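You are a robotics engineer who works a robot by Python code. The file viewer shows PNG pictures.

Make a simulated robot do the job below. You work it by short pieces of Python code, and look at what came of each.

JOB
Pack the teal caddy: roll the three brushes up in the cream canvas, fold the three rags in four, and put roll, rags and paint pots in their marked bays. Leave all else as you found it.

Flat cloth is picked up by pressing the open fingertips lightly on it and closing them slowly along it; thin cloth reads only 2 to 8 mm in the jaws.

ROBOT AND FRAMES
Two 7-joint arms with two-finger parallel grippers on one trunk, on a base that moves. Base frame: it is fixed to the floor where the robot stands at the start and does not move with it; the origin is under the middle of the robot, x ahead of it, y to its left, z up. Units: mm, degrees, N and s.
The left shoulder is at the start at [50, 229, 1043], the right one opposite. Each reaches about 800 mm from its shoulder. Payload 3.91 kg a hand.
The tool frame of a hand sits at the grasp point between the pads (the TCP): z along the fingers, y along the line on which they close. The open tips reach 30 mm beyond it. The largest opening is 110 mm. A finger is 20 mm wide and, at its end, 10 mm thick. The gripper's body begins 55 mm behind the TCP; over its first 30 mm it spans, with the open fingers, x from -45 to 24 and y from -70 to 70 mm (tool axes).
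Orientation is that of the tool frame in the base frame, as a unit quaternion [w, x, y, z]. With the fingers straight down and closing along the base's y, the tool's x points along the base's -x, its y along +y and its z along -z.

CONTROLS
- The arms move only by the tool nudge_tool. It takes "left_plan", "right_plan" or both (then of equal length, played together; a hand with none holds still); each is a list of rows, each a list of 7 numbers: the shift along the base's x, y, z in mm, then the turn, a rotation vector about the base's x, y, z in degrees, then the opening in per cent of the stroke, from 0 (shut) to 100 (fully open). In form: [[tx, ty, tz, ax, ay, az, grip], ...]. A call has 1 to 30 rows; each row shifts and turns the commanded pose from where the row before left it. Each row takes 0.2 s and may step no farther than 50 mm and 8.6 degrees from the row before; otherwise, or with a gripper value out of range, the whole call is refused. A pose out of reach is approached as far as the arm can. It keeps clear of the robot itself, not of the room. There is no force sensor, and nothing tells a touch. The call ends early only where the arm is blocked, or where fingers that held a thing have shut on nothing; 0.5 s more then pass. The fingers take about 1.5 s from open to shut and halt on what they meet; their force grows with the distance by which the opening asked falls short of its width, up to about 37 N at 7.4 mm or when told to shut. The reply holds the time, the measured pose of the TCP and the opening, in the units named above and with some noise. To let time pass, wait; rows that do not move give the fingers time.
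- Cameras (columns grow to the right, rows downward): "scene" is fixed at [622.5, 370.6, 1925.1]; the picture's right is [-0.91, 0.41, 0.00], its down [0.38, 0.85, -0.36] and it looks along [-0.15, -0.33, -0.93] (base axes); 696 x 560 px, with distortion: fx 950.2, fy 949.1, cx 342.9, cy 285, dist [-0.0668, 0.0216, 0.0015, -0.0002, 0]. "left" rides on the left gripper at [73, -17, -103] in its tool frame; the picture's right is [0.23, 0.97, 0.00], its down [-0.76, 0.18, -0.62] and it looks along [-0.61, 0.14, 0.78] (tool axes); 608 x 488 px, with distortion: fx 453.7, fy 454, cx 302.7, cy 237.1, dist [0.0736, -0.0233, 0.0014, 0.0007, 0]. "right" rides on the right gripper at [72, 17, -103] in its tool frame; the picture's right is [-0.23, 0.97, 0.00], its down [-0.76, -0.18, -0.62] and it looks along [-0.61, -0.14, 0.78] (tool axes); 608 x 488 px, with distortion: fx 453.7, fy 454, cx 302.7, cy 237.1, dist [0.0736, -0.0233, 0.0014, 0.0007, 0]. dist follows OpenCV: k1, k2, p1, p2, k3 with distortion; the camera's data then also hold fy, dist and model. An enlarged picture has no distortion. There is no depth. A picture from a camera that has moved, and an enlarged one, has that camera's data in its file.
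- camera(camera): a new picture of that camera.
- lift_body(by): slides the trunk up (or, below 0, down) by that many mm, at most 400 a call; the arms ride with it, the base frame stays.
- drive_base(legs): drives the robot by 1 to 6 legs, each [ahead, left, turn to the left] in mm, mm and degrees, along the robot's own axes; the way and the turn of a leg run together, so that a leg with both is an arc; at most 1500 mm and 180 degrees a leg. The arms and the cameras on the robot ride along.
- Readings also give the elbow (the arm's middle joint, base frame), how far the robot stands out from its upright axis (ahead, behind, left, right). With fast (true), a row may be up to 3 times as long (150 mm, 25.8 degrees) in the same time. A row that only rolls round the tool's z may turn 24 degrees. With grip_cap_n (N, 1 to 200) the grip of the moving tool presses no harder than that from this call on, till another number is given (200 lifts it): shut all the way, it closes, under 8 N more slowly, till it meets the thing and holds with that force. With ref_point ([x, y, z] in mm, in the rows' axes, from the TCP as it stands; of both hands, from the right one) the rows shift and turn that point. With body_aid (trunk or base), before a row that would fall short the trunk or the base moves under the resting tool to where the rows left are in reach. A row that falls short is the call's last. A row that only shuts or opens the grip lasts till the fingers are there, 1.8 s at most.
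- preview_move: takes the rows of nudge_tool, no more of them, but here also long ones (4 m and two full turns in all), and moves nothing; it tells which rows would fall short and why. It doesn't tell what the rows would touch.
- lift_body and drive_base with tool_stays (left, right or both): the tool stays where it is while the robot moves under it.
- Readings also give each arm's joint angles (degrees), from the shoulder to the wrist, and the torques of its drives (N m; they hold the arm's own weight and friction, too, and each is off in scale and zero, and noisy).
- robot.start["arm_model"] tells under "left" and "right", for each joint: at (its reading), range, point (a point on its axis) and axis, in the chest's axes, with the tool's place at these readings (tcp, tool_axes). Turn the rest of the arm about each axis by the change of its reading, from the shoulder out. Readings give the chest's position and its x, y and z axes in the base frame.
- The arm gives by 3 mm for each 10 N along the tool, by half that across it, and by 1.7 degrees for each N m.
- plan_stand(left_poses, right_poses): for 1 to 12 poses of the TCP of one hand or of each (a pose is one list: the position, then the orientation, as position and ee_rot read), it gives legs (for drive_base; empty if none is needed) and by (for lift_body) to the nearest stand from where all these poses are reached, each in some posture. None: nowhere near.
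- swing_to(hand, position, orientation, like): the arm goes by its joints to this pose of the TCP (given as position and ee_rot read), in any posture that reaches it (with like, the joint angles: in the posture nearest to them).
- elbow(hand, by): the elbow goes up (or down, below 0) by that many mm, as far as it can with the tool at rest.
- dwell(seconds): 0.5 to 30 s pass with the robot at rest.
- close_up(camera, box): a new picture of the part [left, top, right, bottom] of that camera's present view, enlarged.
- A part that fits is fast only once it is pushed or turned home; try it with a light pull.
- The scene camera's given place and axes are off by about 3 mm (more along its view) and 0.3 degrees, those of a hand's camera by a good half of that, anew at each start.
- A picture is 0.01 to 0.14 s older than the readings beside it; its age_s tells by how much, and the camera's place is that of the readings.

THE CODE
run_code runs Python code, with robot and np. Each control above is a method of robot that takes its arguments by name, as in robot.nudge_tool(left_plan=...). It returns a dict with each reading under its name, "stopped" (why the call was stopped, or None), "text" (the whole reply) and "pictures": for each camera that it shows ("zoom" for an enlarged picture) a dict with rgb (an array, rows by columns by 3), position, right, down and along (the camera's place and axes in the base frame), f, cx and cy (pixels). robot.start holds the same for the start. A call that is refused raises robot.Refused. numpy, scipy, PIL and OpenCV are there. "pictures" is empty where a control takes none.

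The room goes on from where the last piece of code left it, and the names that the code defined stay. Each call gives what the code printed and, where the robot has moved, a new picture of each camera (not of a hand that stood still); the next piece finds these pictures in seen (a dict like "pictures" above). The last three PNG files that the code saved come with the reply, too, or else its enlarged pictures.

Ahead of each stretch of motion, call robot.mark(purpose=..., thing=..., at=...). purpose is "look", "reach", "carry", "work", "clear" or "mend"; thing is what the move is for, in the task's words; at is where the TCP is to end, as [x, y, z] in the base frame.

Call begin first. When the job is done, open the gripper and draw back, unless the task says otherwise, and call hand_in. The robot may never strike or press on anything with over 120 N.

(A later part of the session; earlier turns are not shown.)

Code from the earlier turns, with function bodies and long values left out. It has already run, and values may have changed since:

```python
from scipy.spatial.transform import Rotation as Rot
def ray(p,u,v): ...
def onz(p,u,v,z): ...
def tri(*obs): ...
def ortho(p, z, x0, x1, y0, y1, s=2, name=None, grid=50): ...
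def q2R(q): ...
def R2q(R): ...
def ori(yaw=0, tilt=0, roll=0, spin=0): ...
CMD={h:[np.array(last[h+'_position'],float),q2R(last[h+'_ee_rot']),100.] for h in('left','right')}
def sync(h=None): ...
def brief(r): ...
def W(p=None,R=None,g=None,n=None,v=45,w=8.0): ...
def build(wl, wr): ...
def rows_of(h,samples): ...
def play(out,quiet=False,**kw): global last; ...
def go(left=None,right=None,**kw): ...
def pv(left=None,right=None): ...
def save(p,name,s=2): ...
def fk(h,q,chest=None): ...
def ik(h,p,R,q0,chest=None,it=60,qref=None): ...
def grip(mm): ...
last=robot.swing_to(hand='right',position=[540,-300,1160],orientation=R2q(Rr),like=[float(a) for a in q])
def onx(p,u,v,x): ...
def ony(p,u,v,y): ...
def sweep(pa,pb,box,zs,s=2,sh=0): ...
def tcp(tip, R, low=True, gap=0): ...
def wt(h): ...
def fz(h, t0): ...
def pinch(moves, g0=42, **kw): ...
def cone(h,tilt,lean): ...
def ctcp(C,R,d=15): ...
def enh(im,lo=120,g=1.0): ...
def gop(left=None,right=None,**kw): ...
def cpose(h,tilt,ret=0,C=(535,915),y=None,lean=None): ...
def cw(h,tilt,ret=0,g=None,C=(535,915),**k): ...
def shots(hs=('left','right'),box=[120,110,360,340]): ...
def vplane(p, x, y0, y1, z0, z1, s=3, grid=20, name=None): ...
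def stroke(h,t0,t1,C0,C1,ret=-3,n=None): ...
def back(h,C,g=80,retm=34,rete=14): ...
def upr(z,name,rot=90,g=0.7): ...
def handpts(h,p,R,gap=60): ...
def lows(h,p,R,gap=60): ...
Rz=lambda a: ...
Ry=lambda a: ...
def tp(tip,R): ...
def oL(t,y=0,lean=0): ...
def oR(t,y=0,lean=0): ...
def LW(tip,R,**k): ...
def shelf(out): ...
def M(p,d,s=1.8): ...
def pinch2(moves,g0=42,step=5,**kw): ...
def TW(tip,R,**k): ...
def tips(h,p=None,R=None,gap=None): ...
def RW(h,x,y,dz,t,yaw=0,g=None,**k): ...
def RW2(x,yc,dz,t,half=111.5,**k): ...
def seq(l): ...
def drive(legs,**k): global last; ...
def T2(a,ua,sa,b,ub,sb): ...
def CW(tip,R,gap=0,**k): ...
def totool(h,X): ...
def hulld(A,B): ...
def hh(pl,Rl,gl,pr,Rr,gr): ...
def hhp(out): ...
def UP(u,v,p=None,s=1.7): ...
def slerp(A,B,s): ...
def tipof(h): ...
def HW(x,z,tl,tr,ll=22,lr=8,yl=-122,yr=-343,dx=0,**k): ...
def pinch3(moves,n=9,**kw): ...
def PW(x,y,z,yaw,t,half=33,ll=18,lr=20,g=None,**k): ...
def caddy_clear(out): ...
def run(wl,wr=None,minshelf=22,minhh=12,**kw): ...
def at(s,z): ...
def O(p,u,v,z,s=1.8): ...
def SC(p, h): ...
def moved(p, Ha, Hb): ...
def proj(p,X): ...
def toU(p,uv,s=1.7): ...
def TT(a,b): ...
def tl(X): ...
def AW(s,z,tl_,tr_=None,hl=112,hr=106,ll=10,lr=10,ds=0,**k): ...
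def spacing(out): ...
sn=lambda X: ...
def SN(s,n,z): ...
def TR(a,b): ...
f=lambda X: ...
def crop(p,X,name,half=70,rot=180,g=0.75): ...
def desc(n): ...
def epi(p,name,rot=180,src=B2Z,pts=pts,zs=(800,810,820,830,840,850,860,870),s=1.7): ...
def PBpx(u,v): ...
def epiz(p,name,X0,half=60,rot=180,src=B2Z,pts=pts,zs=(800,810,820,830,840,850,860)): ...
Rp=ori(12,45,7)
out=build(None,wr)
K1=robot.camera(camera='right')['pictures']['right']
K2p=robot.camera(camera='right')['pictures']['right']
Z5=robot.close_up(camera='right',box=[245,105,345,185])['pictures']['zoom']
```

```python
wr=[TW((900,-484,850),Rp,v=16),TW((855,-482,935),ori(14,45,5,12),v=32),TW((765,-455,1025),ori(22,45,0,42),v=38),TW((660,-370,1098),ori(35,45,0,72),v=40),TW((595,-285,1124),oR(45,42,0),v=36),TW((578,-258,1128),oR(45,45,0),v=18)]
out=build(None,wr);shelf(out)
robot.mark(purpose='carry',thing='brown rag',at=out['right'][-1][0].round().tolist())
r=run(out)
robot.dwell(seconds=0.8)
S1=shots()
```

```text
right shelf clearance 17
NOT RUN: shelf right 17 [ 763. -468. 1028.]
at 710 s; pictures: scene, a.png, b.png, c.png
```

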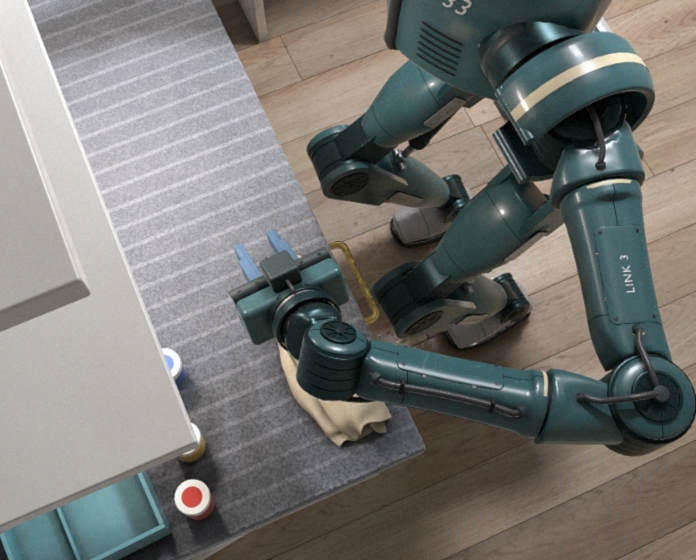

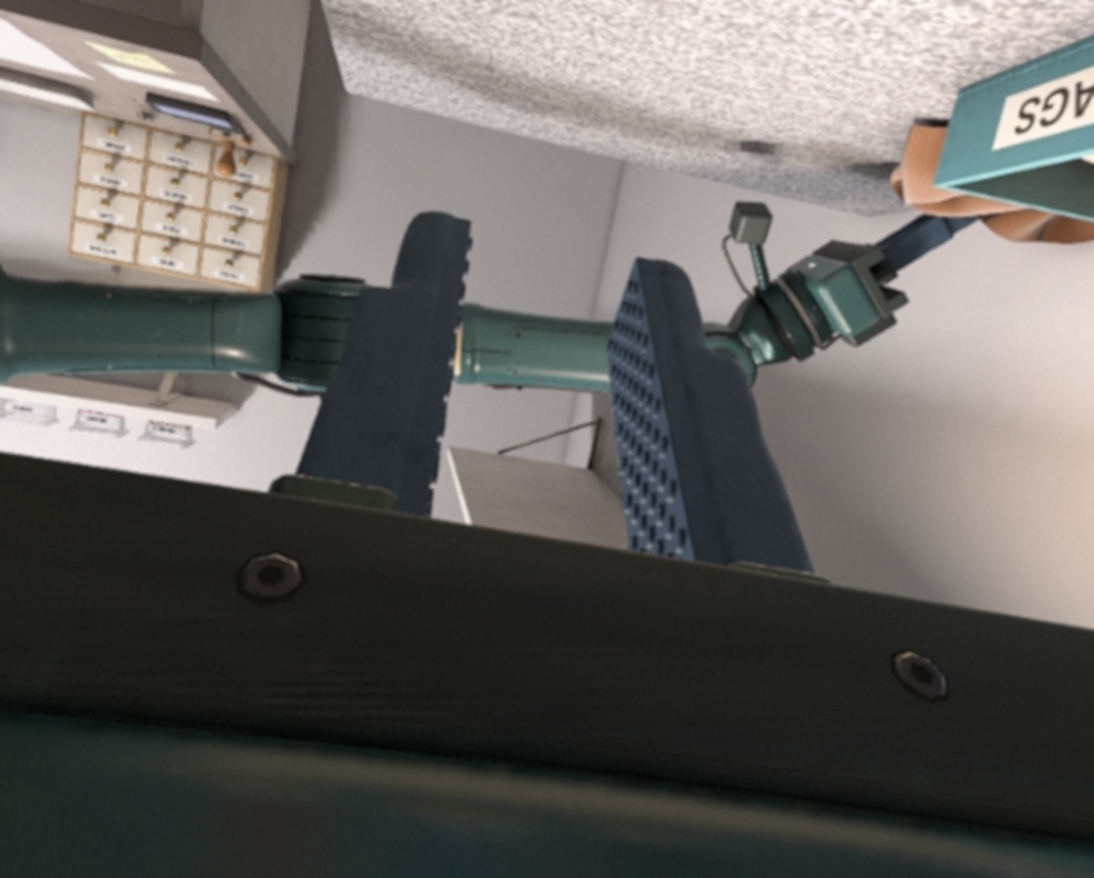

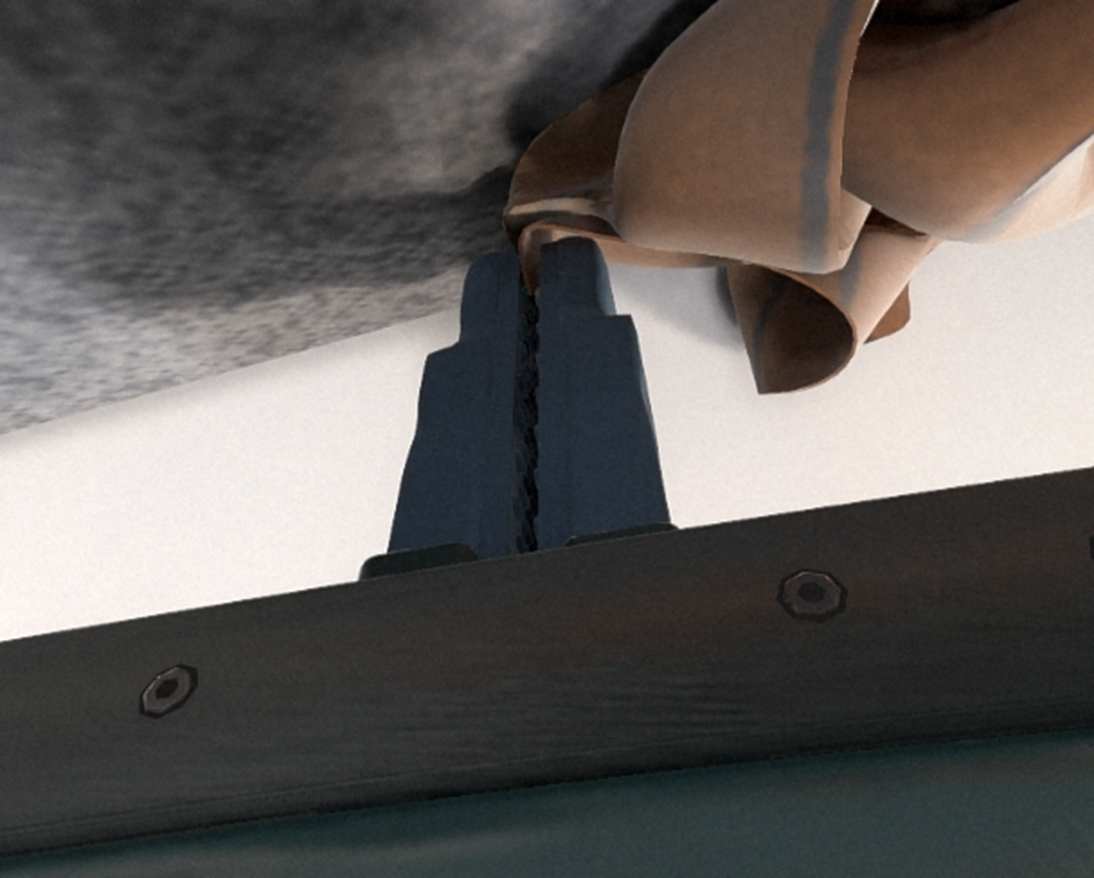

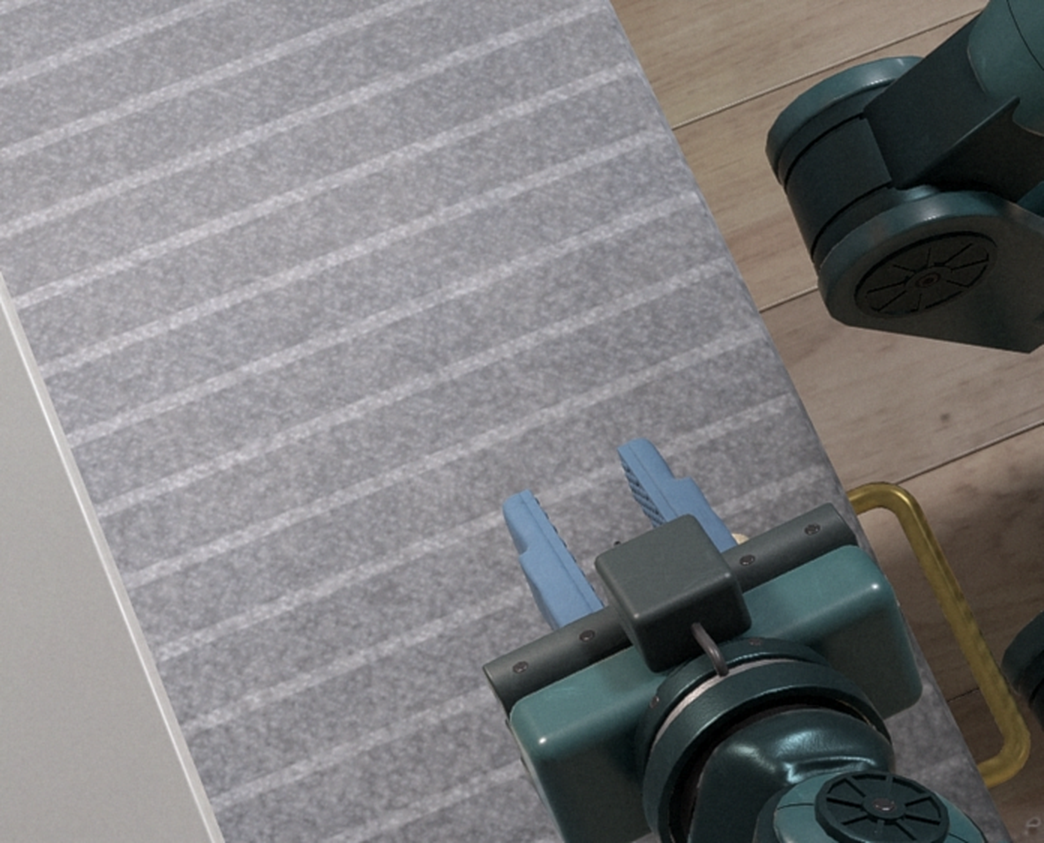

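```python
wr=[TW((900,-484,850),Rp,v=16),TW((850,-482,925),ori(14,47,5,12),v=32),TW((750,-455,1000),ori(22,50,0,42),v=38),TW((650,-370,1085),ori(35,48,0,72),v=40),TW((595,-285,1122),oR(45,42,0),v=36),TW((578,-258,1128),oR(45,45,0),v=18)]
out=build(None,wr);shelf(out)
robot.mark(purpose='carry',thing='brown rag',at=out['right'][-1][0].round().tolist())
r=run(out)
if r is not None:
    robot.dwell(seconds=0.8)
    S1=shots()
    upr(S1['left'],'a.png',180,0.7);upr(S1['right'],'b.png',180,0.7)
```

```text
right shelf clearance 38
21 rows; every row is in reach
t 715.8 stopped None
 left [539.3, -38.9, 965.8] (cmd [538.6, -39.1, 965.0], ang err 0.3) gap 28.2 J [83, 75, -79, 111, 142, -60, -64] elbow [275.9, 282.8, 1034.0]
 right [561.8, -275.2, 1149.5] (cmd [563.0, -273.0, 1149.2], ang err 0.4) gap 2.0 J [124, 38, -83, 109, 101, -69, -56] elbow [391.0, -644.0, 1188.9]
 base [128.3, -237.9, 0.1] chest [129.5, -240.9, 1041.8]
at 718 s; pictures: scene, right, c.png, a.png, b.png
```

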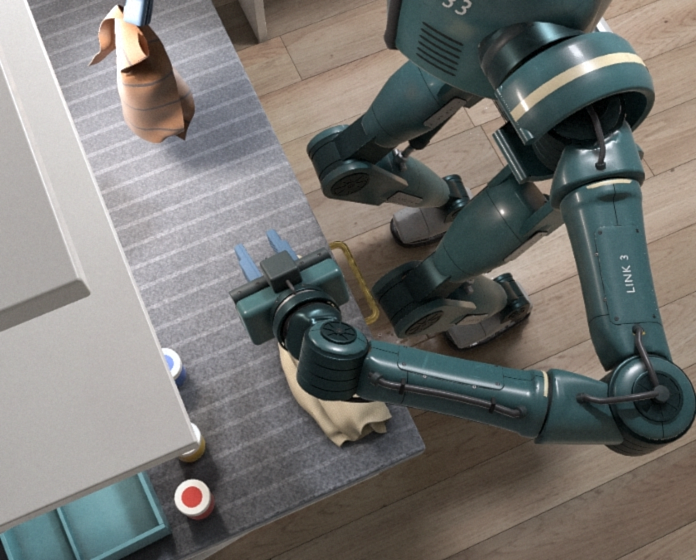

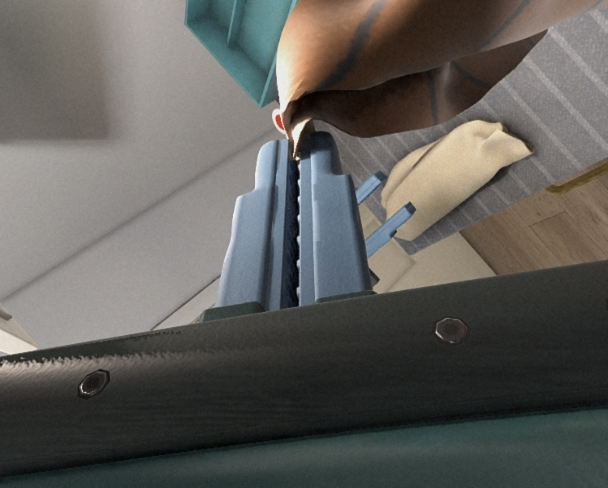

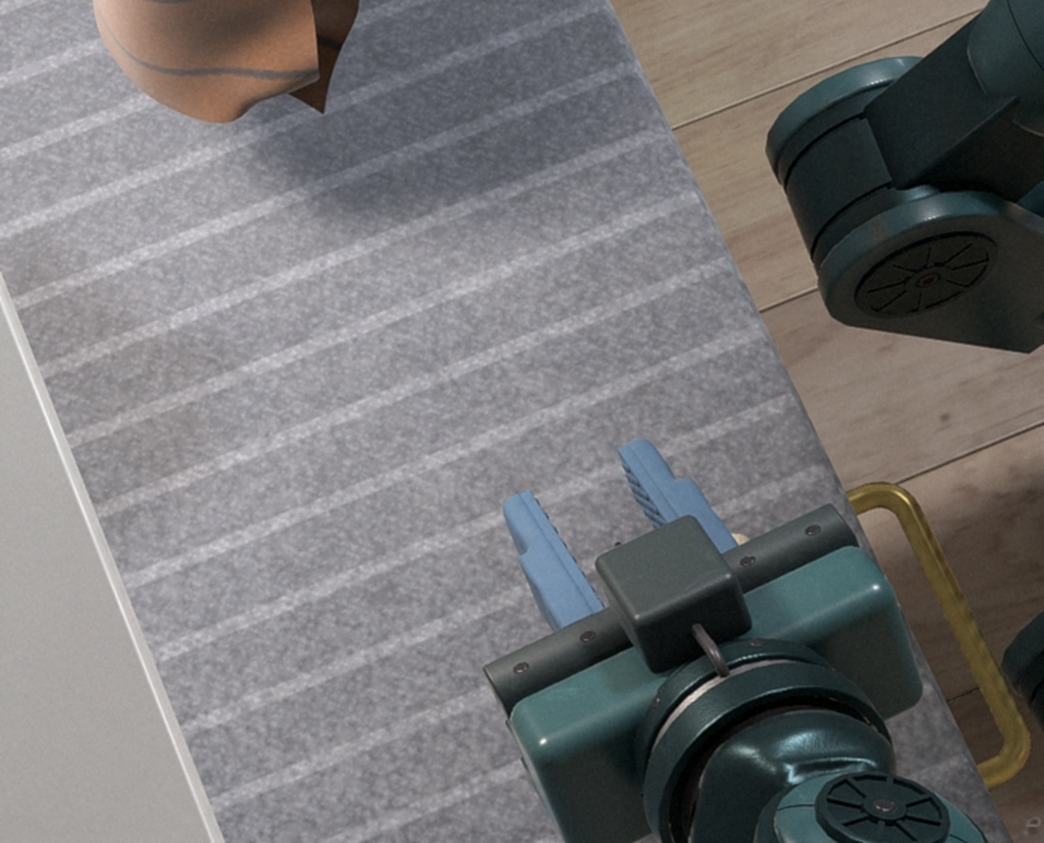

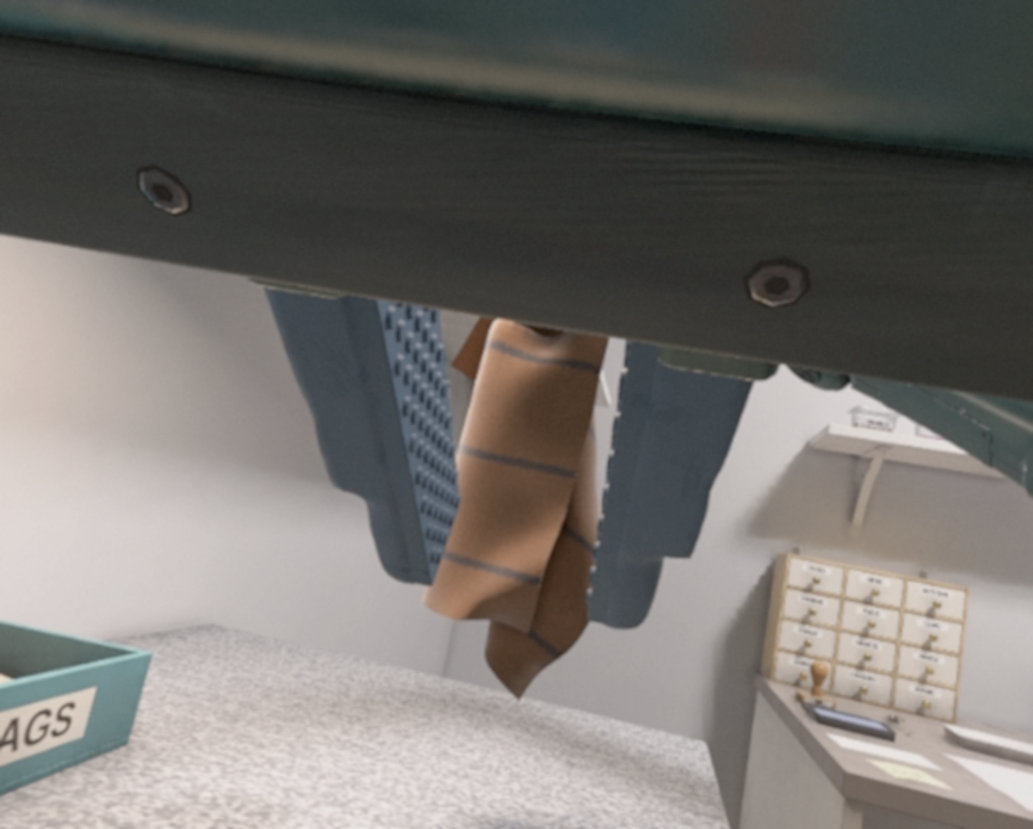

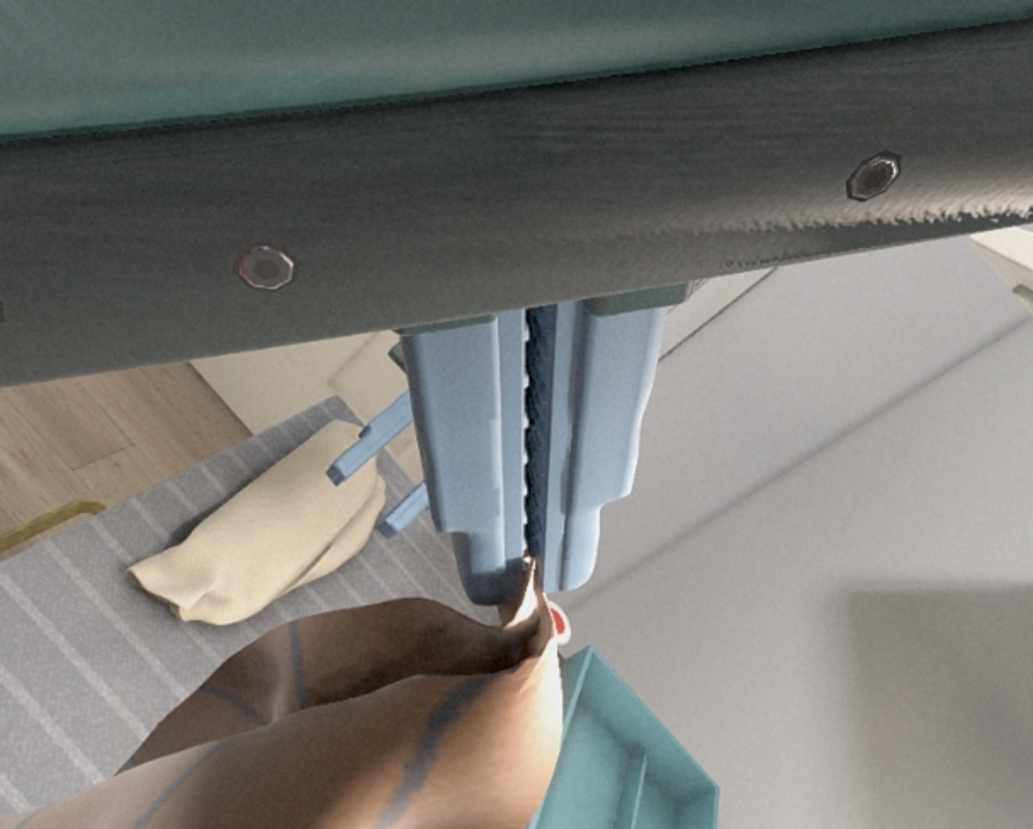

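```python
SZ=robot.close_up(camera='scene',box=[55,0,240,150])['pictures']['zoom'];save(SZ,'a.png',1.6)
LZ=robot.close_up(camera='left',box=[155,65,455,305])['pictures']['zoom'];upr(LZ,'b.png',180,0.6)
RZ=robot.close_up(camera='right',box=[230,0,608,300])['pictures']['zoom'];upr(RZ,'c.png',180,0.55)
```

```text
at 719 s; pictures: a.png, b.png, c.png
```

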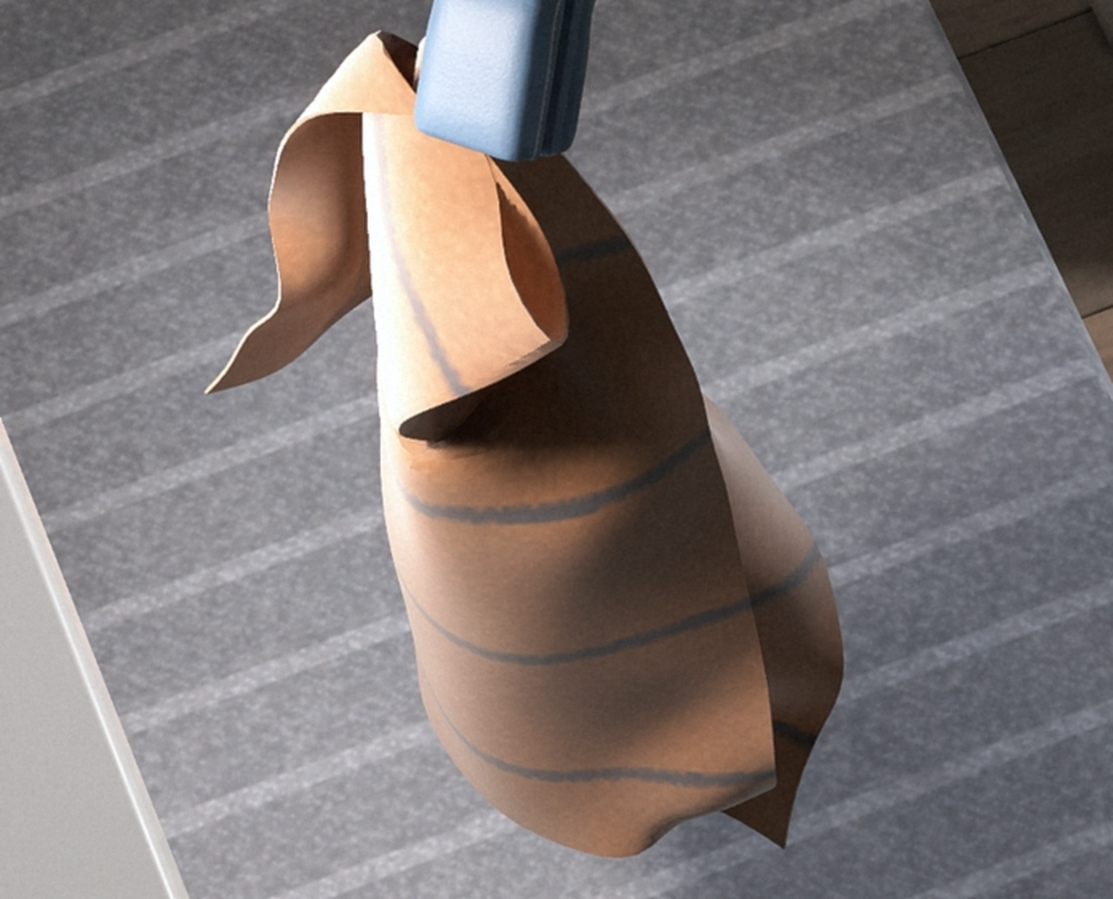

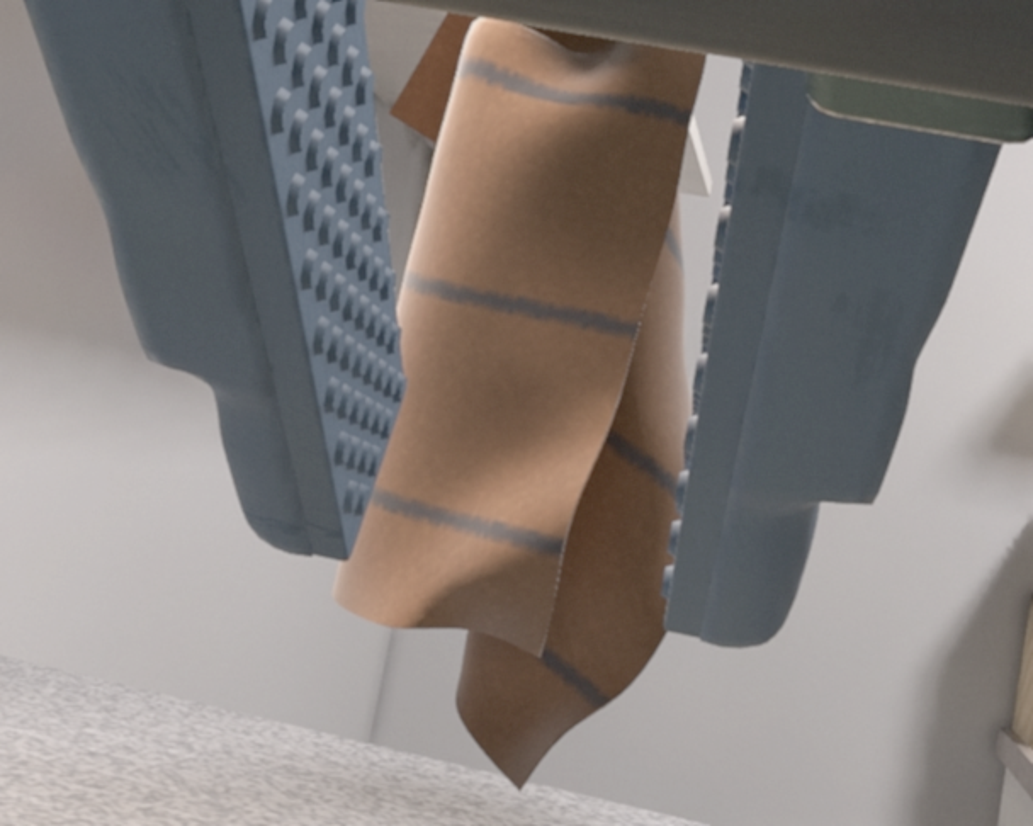

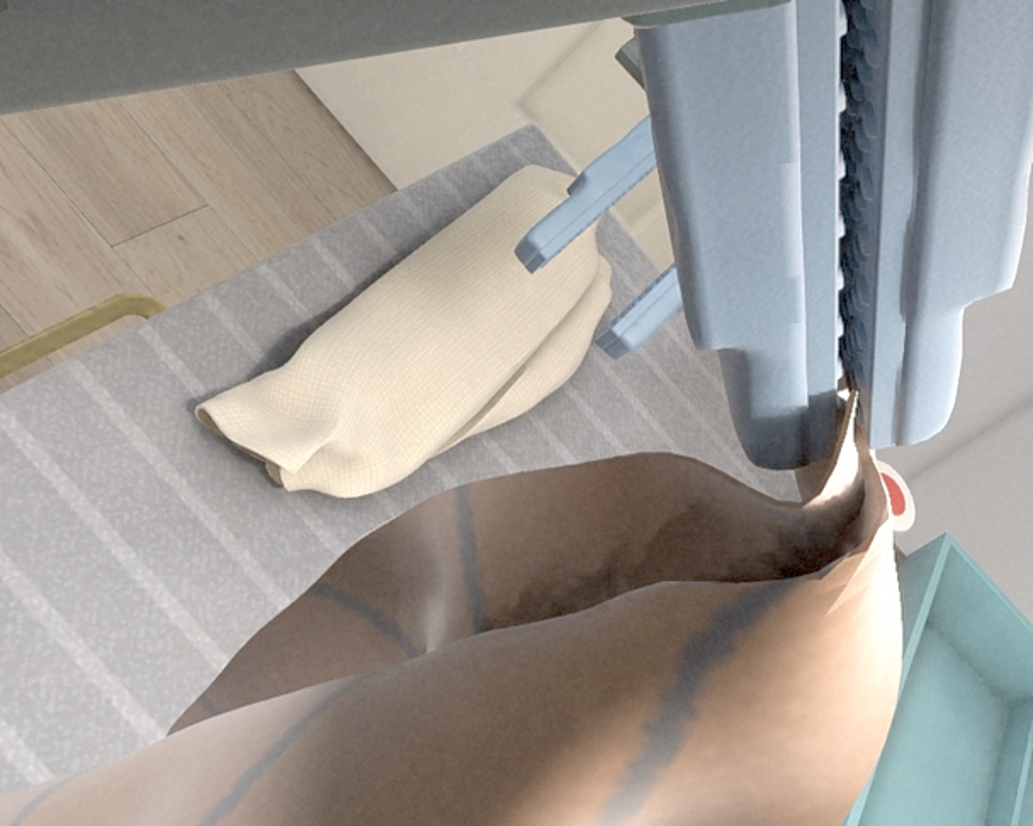

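```python
SZl=SC(SZ,'left')
print(SZ['rgb'].shape)
def TT(a,b): return tri((SZl,a[0]/1.6,a[1]/1.6),(LZ,*UP(*b,LZ)))
for n,a,b in [('D',(775,786),(542,657)),('st1',(774,775),(562,548)),('st2',(750,604),(638,330)),('st3',(710,432),(688,118)),('low',(785,849),(520,789)),('B',(207,393),(392,115)),('hem1',(680,825),(470,628)),('hem2',(620,857),(380,624))]:
    print(n,TT(a,b))
SZ2=robot.close_up(camera='scene',box=[140,95,210,151])['pictures']['zoom'];upr(SZ2,'a.png',0,0.6)
```

```text
(562, 696, 3)
D (array([ 559.7, -253.6,  914.1]), [0.6, 0.6])
st1 (array([ 559.4, -242. ,  937.6]), [0.4, 0.4])
st2 (array([ 553.2, -250.5,  985.5]), [0.4, 0.4])
st3 (array([ 551.1, -256.5, 1034.7]), [0.2, 0.2])
low (array([ 560.4, -255.6,  886.4]), [0.5, 0.5])
B (array([ 633.7, -303.8, 1034.3]), [1.1, 1.1])
hem1 (array([ 578.5, -252.2,  916.4]), [2.0, 2.0])
hem2 (array([ 594.9, -251. ,  913.8]), [0.6, 0.6])
at 719 s; pictures: a.png
```

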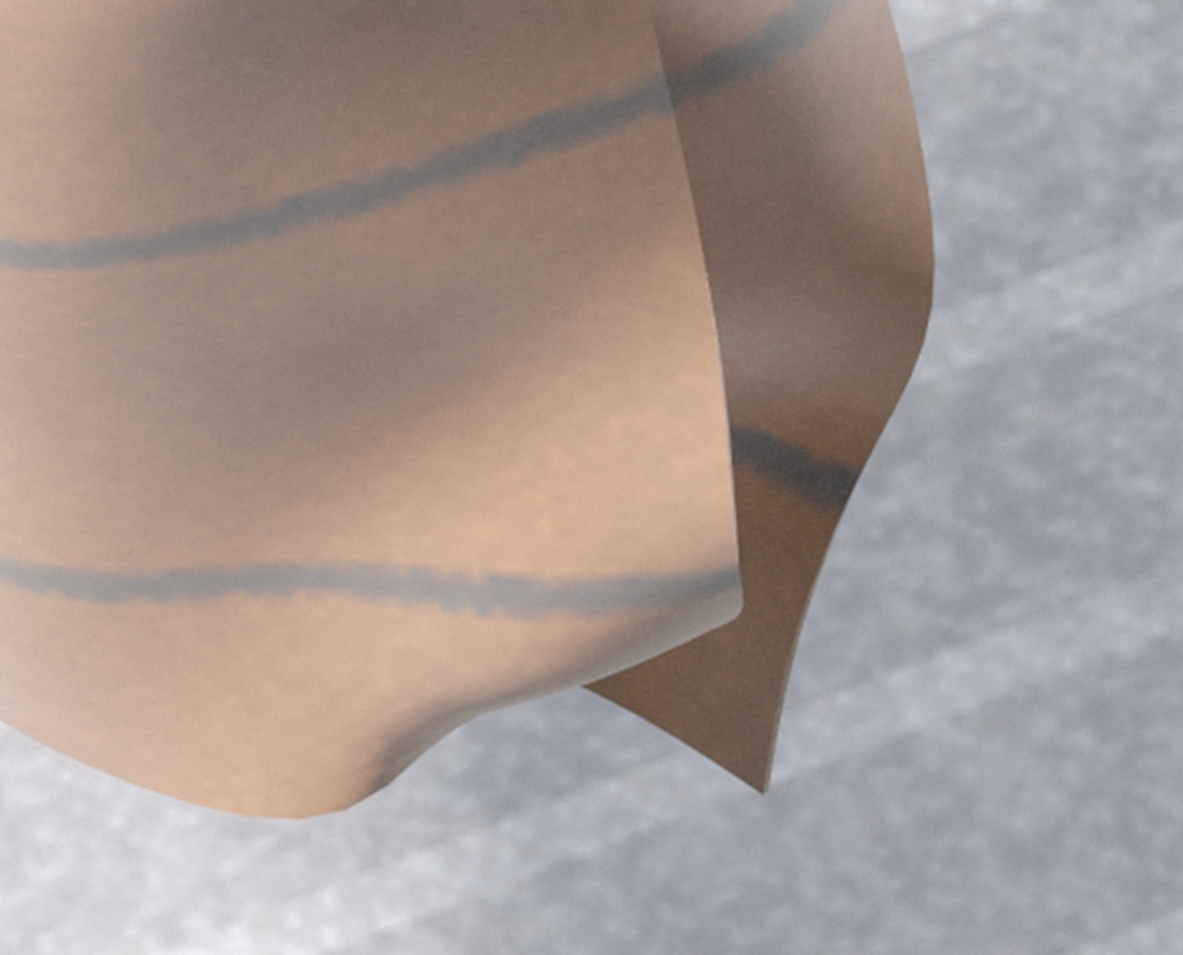

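```python
for n,a,b in [('w1',(812,742),(605,703)),('w2',(822,548),(685,498))]: print(n,TT(a,b))
for tip,Rr in [((575,-290,1115),oR(45,-35,0)),((590,-310,1110),oR(45,-20,0)),((575,-270,1120),ori(0,45,0,55))]:
    out=build(None,[TW(tip,Rr)]);r=pv(out);print(r['text'][:400]);shelf(out)
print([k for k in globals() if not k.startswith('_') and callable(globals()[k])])
```

```text
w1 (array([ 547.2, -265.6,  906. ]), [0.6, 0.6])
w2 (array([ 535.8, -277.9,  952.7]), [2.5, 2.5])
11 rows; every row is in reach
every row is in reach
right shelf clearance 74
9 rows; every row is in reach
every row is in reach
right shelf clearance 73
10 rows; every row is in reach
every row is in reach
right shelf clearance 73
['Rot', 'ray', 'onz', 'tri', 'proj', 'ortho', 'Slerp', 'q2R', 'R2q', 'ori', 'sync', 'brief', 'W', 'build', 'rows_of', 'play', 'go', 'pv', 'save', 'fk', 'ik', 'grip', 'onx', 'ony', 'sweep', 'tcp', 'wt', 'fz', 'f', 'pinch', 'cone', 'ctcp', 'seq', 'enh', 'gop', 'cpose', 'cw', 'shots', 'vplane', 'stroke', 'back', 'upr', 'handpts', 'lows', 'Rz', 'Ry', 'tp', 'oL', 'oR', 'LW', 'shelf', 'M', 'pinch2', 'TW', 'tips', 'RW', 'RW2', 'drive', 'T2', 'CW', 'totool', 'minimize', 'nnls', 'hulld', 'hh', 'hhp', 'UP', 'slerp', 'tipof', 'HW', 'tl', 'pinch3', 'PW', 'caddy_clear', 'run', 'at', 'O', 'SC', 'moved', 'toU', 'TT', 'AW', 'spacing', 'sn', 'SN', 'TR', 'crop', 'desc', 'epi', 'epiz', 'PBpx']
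at 719 s; pictures: scene
```

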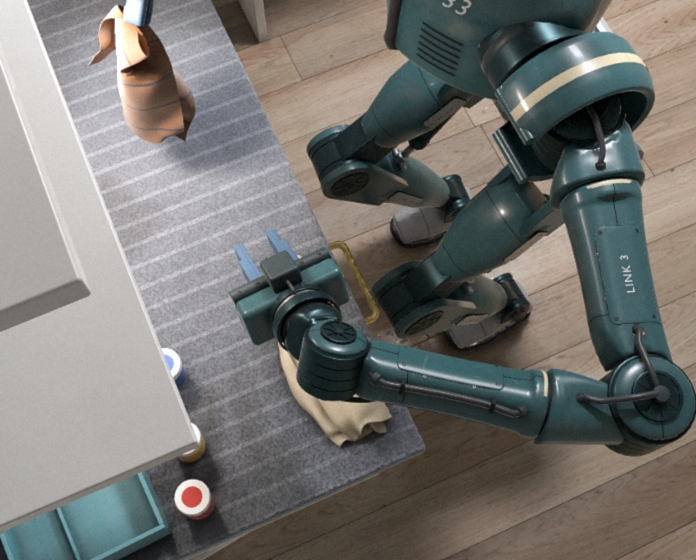

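```python
for tip,Rr in [((590,-265,1122),oR(48,-45,0)),((590,-250,1122),oR(48,-40,0))]:
    out=build(None,[TW(tip,Rr)]);r=pv(out);print({k:v for k,v in r.items() if k not in('pictures',)})
```

```text
12 rows; every row is in reach
{'stopped': None, 'text': 'every row is in reach', 'every row is in reach': ''}
11 rows; every row is in reach
{'stopped': None, 'text': 'every row is in reach', 'every row is in reach': ''}
at 719 s; pictures: scene
```

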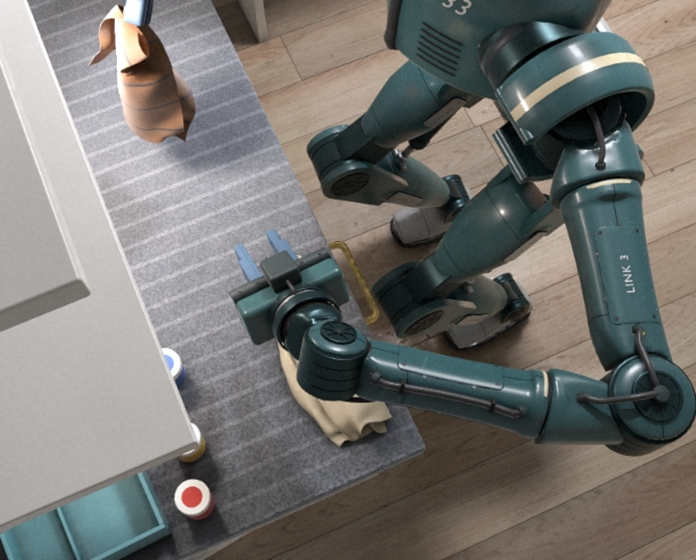

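```python
def simj(out,every=3):
    for h in out:
        if not out[h]: continue
        q=np.array(last[h+'_joint angles'],float)
        for i,(p,R_,g) in enumerate(out[h]):
            q,e,pts_=ik(h,p,R_,q)
            if i%every==every-1 or i==len(out[h])-1: print(h,i,q.round().astype(int).tolist(),round(e,1),'elbow',pts_[3].round())
def spinL(R_,a): return R_*Rot.from_euler('z',a,degrees=True)
H0=(CMD['right'][0].copy(),CMD['right'][1])
RH=oR(45,-42,0);tipH=np.array([585,-262,1125.])
H1=(tcp(tipH,RH,low=False),RH)
def mv(X,Ha,Hb): return Hb[0]+(Hb[1]*Ha[1].inv()).apply(np.array(X)-Ha[0])
for n,X in [('D',(559.7,-253.6,914.1)),('st1',(559.4,-242,937.6)),('hem1',(578.5,-252.2,916.4)),('w1',(547.2,-265.6,906)),('w2',(535.8,-277.9,952.7))]: print(n,mv(X,H0,H1).round(1))
for a in(-20,20):
    Rl=spinL(oL(0,3,72),a);print(a,Rl.as_matrix().round(2))
```

```text
D [ 588.4 -243.5  911.1]
st1 [ 600.  -242.6  934.6]
hem1 [ 590.8 -262.2  913.4]
w1 [ 575.8 -231.6  903. ]
w2 [ 562.9 -220.9  949.7]
-20 [[-0.36  0.93  0.05]
 [ 0.27  0.15 -0.95]
 [-0.89 -0.33 -0.31]]
20 [[ 0.33  0.94  0.05]
 [ 0.31 -0.06 -0.95]
 [-0.89  0.33 -0.31]]
at 719 s; pictures: none, as the robot has not moved
```

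```python
Rl=spinL(oL(0,3,75),-22)
wl=[TW((586,-188,936),Rl,g=grip(20))];wr=[TW(tipH,RH,w=6.5)]
out=build(wl,wr);simj(out,4)
o2=build([wl[0],TW((595,-266,917),Rl)],None);simj(o2,20)
for p,R_,g in out['left'][::3]:
    q=handpts('left',p,R_,g*1.1);print(p.round(),{k:round(v[:,2].min()) for k,v in q.items()})
hhp(out);shelf(out);pv(out)
```

```text
left 3 [82, 70, -80, 110, 143, -54, -59] 0.1 elbow [ 301.  274. 1027.]
left 7 [80, 65, -81, 109, 146, -49, -55] 0.1 elbow [ 326.  261. 1018.]
left 11 [78, 59, -82, 107, 148, -43, -52] 0.1 elbow [ 350.  245. 1007.]
left 13 [76, 57, -81, 106, 149, -40, -51] 0.1 elbow [ 362.  236. 1000.]
right 3 [133, 29, -90, 109, 92, -76, -25] 0.0 elbow [ 386. -604. 1232.]
right 7 [138, 17, -95, 102, 92, -89, -2] 0.0 elbow [ 382. -544. 1265.]
right 11 [141, 5, -100, 90, 97, -101, 15] 0.0 elbow [ 380. -477. 1279.]
right 13 [142, -1, -105, 82, 102, -106, 21] 0.0 elbow [ 375. -443. 1282.]
left 5 [78, 44, -87, 103, 146, -31, -48] 0.0 elbow [410. 191. 993.]
[542. -48. 963.] {'body': 967, 'cam': 927, 'fing': 940, 'wrist': 992}
[552. -73. 959.] {'body': 954, 'cam': 915, 'fing': 935, 'wrist': 979}
[562. -99. 954.] {'body': 941, 'cam': 905, 'fing': 930, 'wrist': 966}
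[ 571. -125.  950.] {'body': 928, 'cam': 895, 'fing': 926, 'wrist': 954}
[ 581. -150.  945.] {'body': 915, 'cam': 886, 'fing': 922, 'wrist': 942}
hand-hand (142, 'body', 'body', 13)
left shelf clearance 157
right shelf clearance 68
14 rows; every row is in reach
at 719 s; pictures: scene
```

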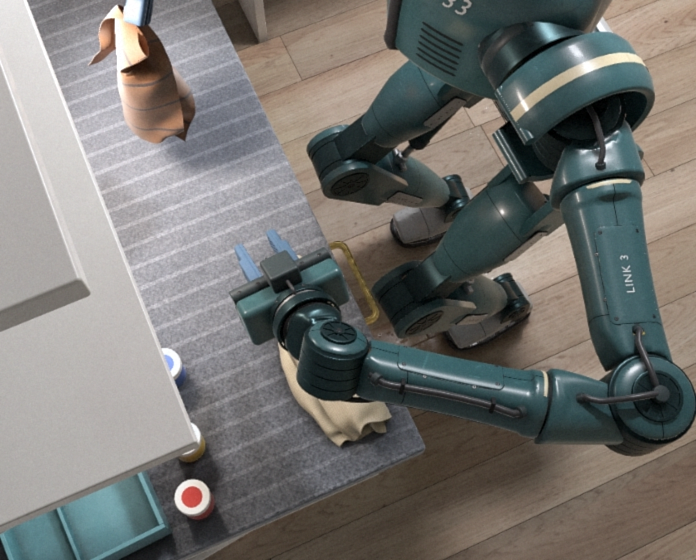

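```python
robot.mark(purpose='reach',thing='brown rag corner',at=[592,-237,925])
r=run(out)
if r is not None:
    robot.dwell(seconds=0.6)
    SZ=robot.close_up(camera='scene',box=[55,0,240,190])['pictures']['zoom'];save(SZ,'a.png',1.6)
    LZ=robot.close_up(camera='left',box=[155,20,455,260])['pictures']['zoom'];upr(LZ,'b.png',180,0.6)
```

```text
14 rows; every row is in reach
t 721.9 stopped None
 left [585.2, -159.4, 944.2] (cmd [584.5, -159.1, 943.8], ang err 0.3) gap 19.0 J [72, 56, -76, 106, 146, -42, -48] elbow [360.9, 234.9, 988.0]
 right [567.7, -250.4, 1146.7] (cmd [569.2, -247.8, 1146.2], ang err 0.4) gap 2.0 J [144, -2, -108, 82, 105, -103, 21] elbow [365.0, -442.1, 1289.9]
 base [128.3, -237.9, 0.1] chest [129.6, -240.9, 1042.1]
at 723 s; pictures: scene, right, left, a.png, b.png
```

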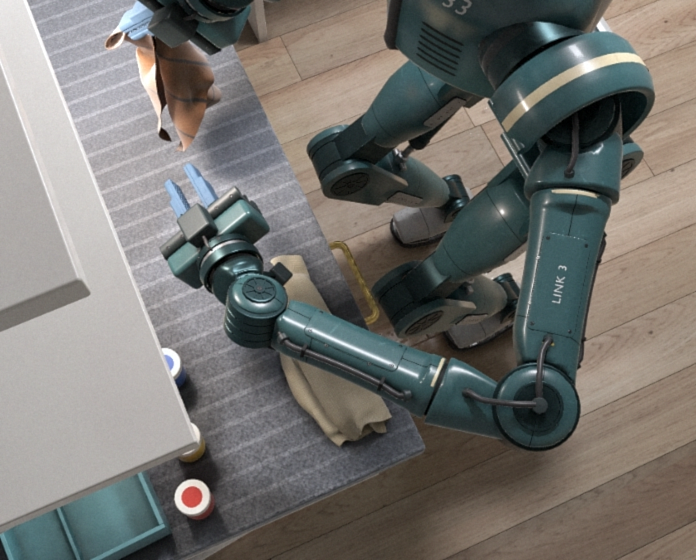

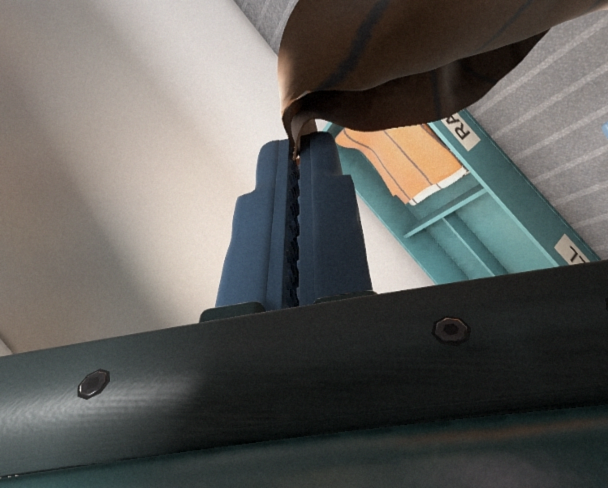

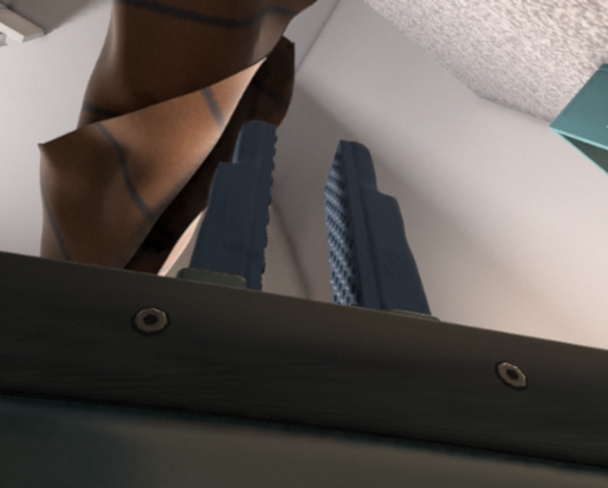

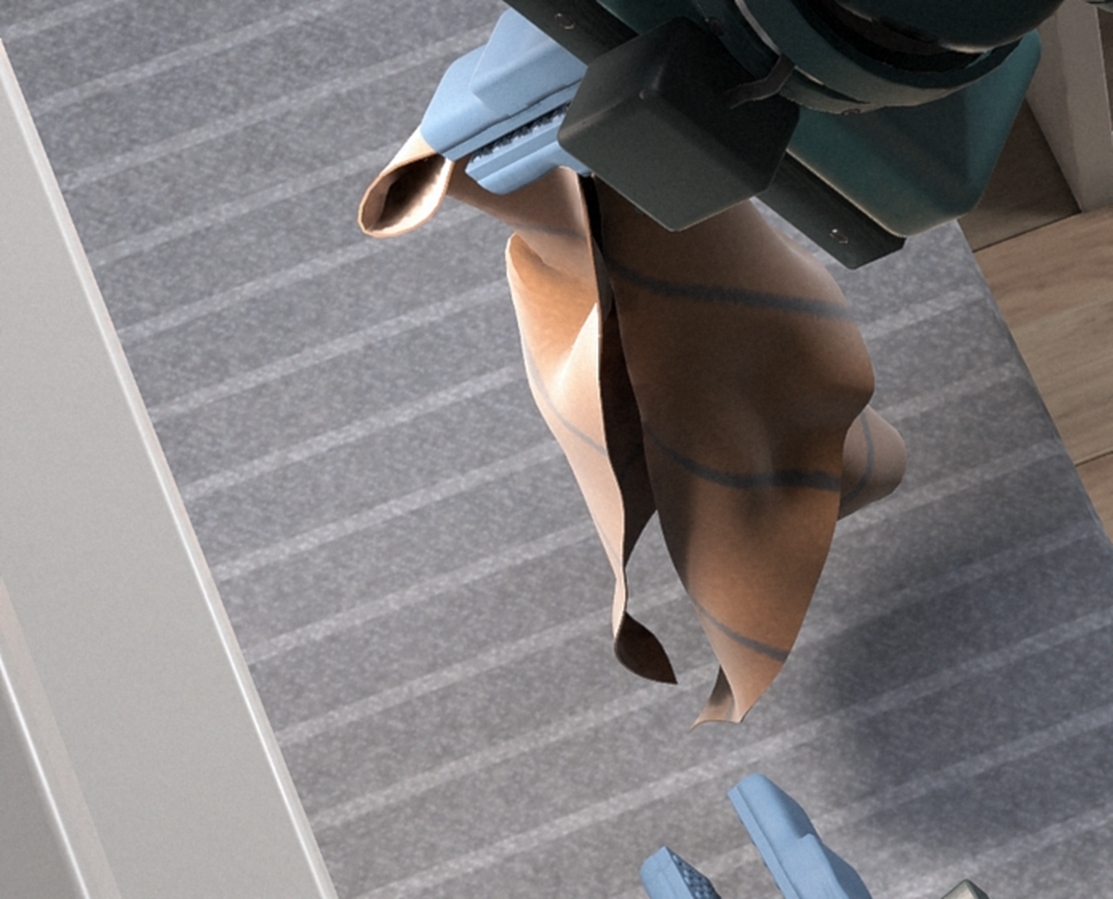

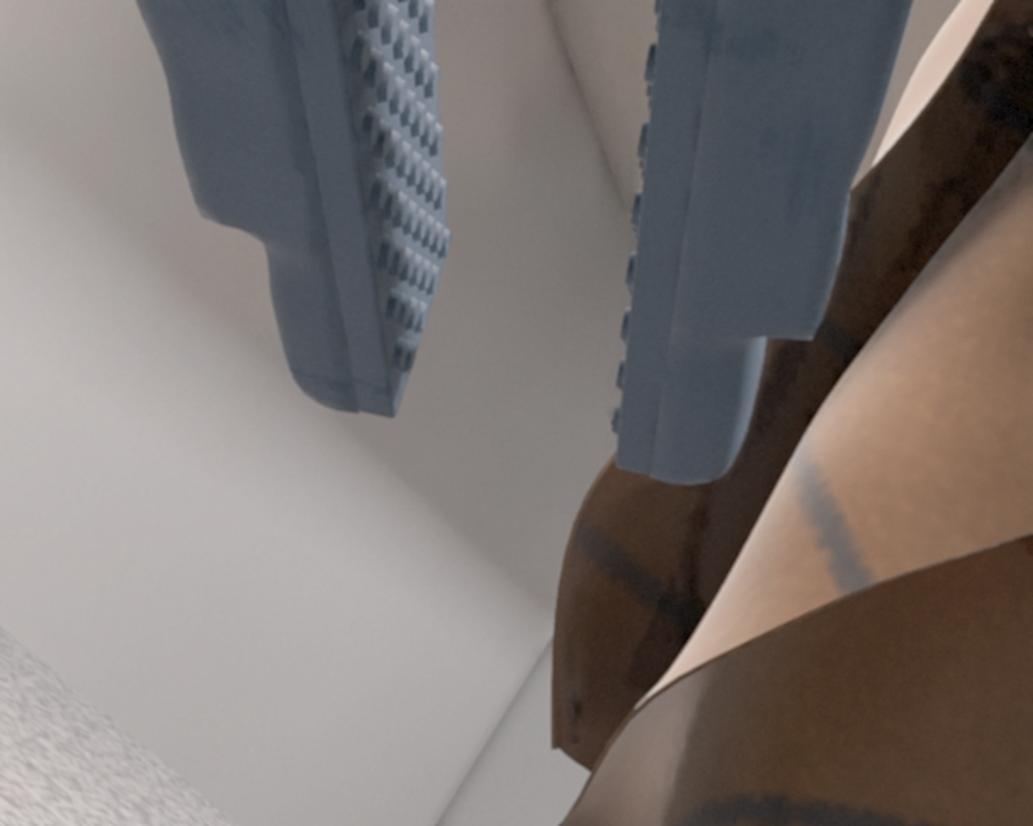

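```python
SZl=SC(SZ,'left')
for n,X in [('D',(588.4,-243.5,911.1)),('st1',(600,-242.6,934.6)),('low',mv((560.4,-255.6,886.4),H0,H1)),('w1',(575.8,-231.6,903.))]:
    print(n,(proj(SZl,X)*1.6).round(),toU(LZ,proj(LZ,X)))
for n,a,b in [('D',(677,683),(555,747)),('st1',(615,640),(578,530))]: print(n,TT(a,b))
SZ2=robot.close_up(camera='scene',box=[140,100,215,160])['pictures']['zoom'];upr(SZ2,'a.png',0,0.55)
LZ2=robot.close_up(camera='left',box=[200,0,375,140])['pictures']['zoom'];upr(LZ2,'b.png',180,0.45)
```

```text
D [640. 700.] [481. 650.]
st1 [582. 674.] [510. 436.]
low [664. 746.] [362. 872.]
w1 [706. 735.] [508. 765.]
D (array([ 576.5, -247.2,  906.8]), [1.1, 1.1])
st1 (array([ 588.5, -251.4,  930.1]), [0.3, 0.3])
at 724 s; pictures: a.png, b.png
```

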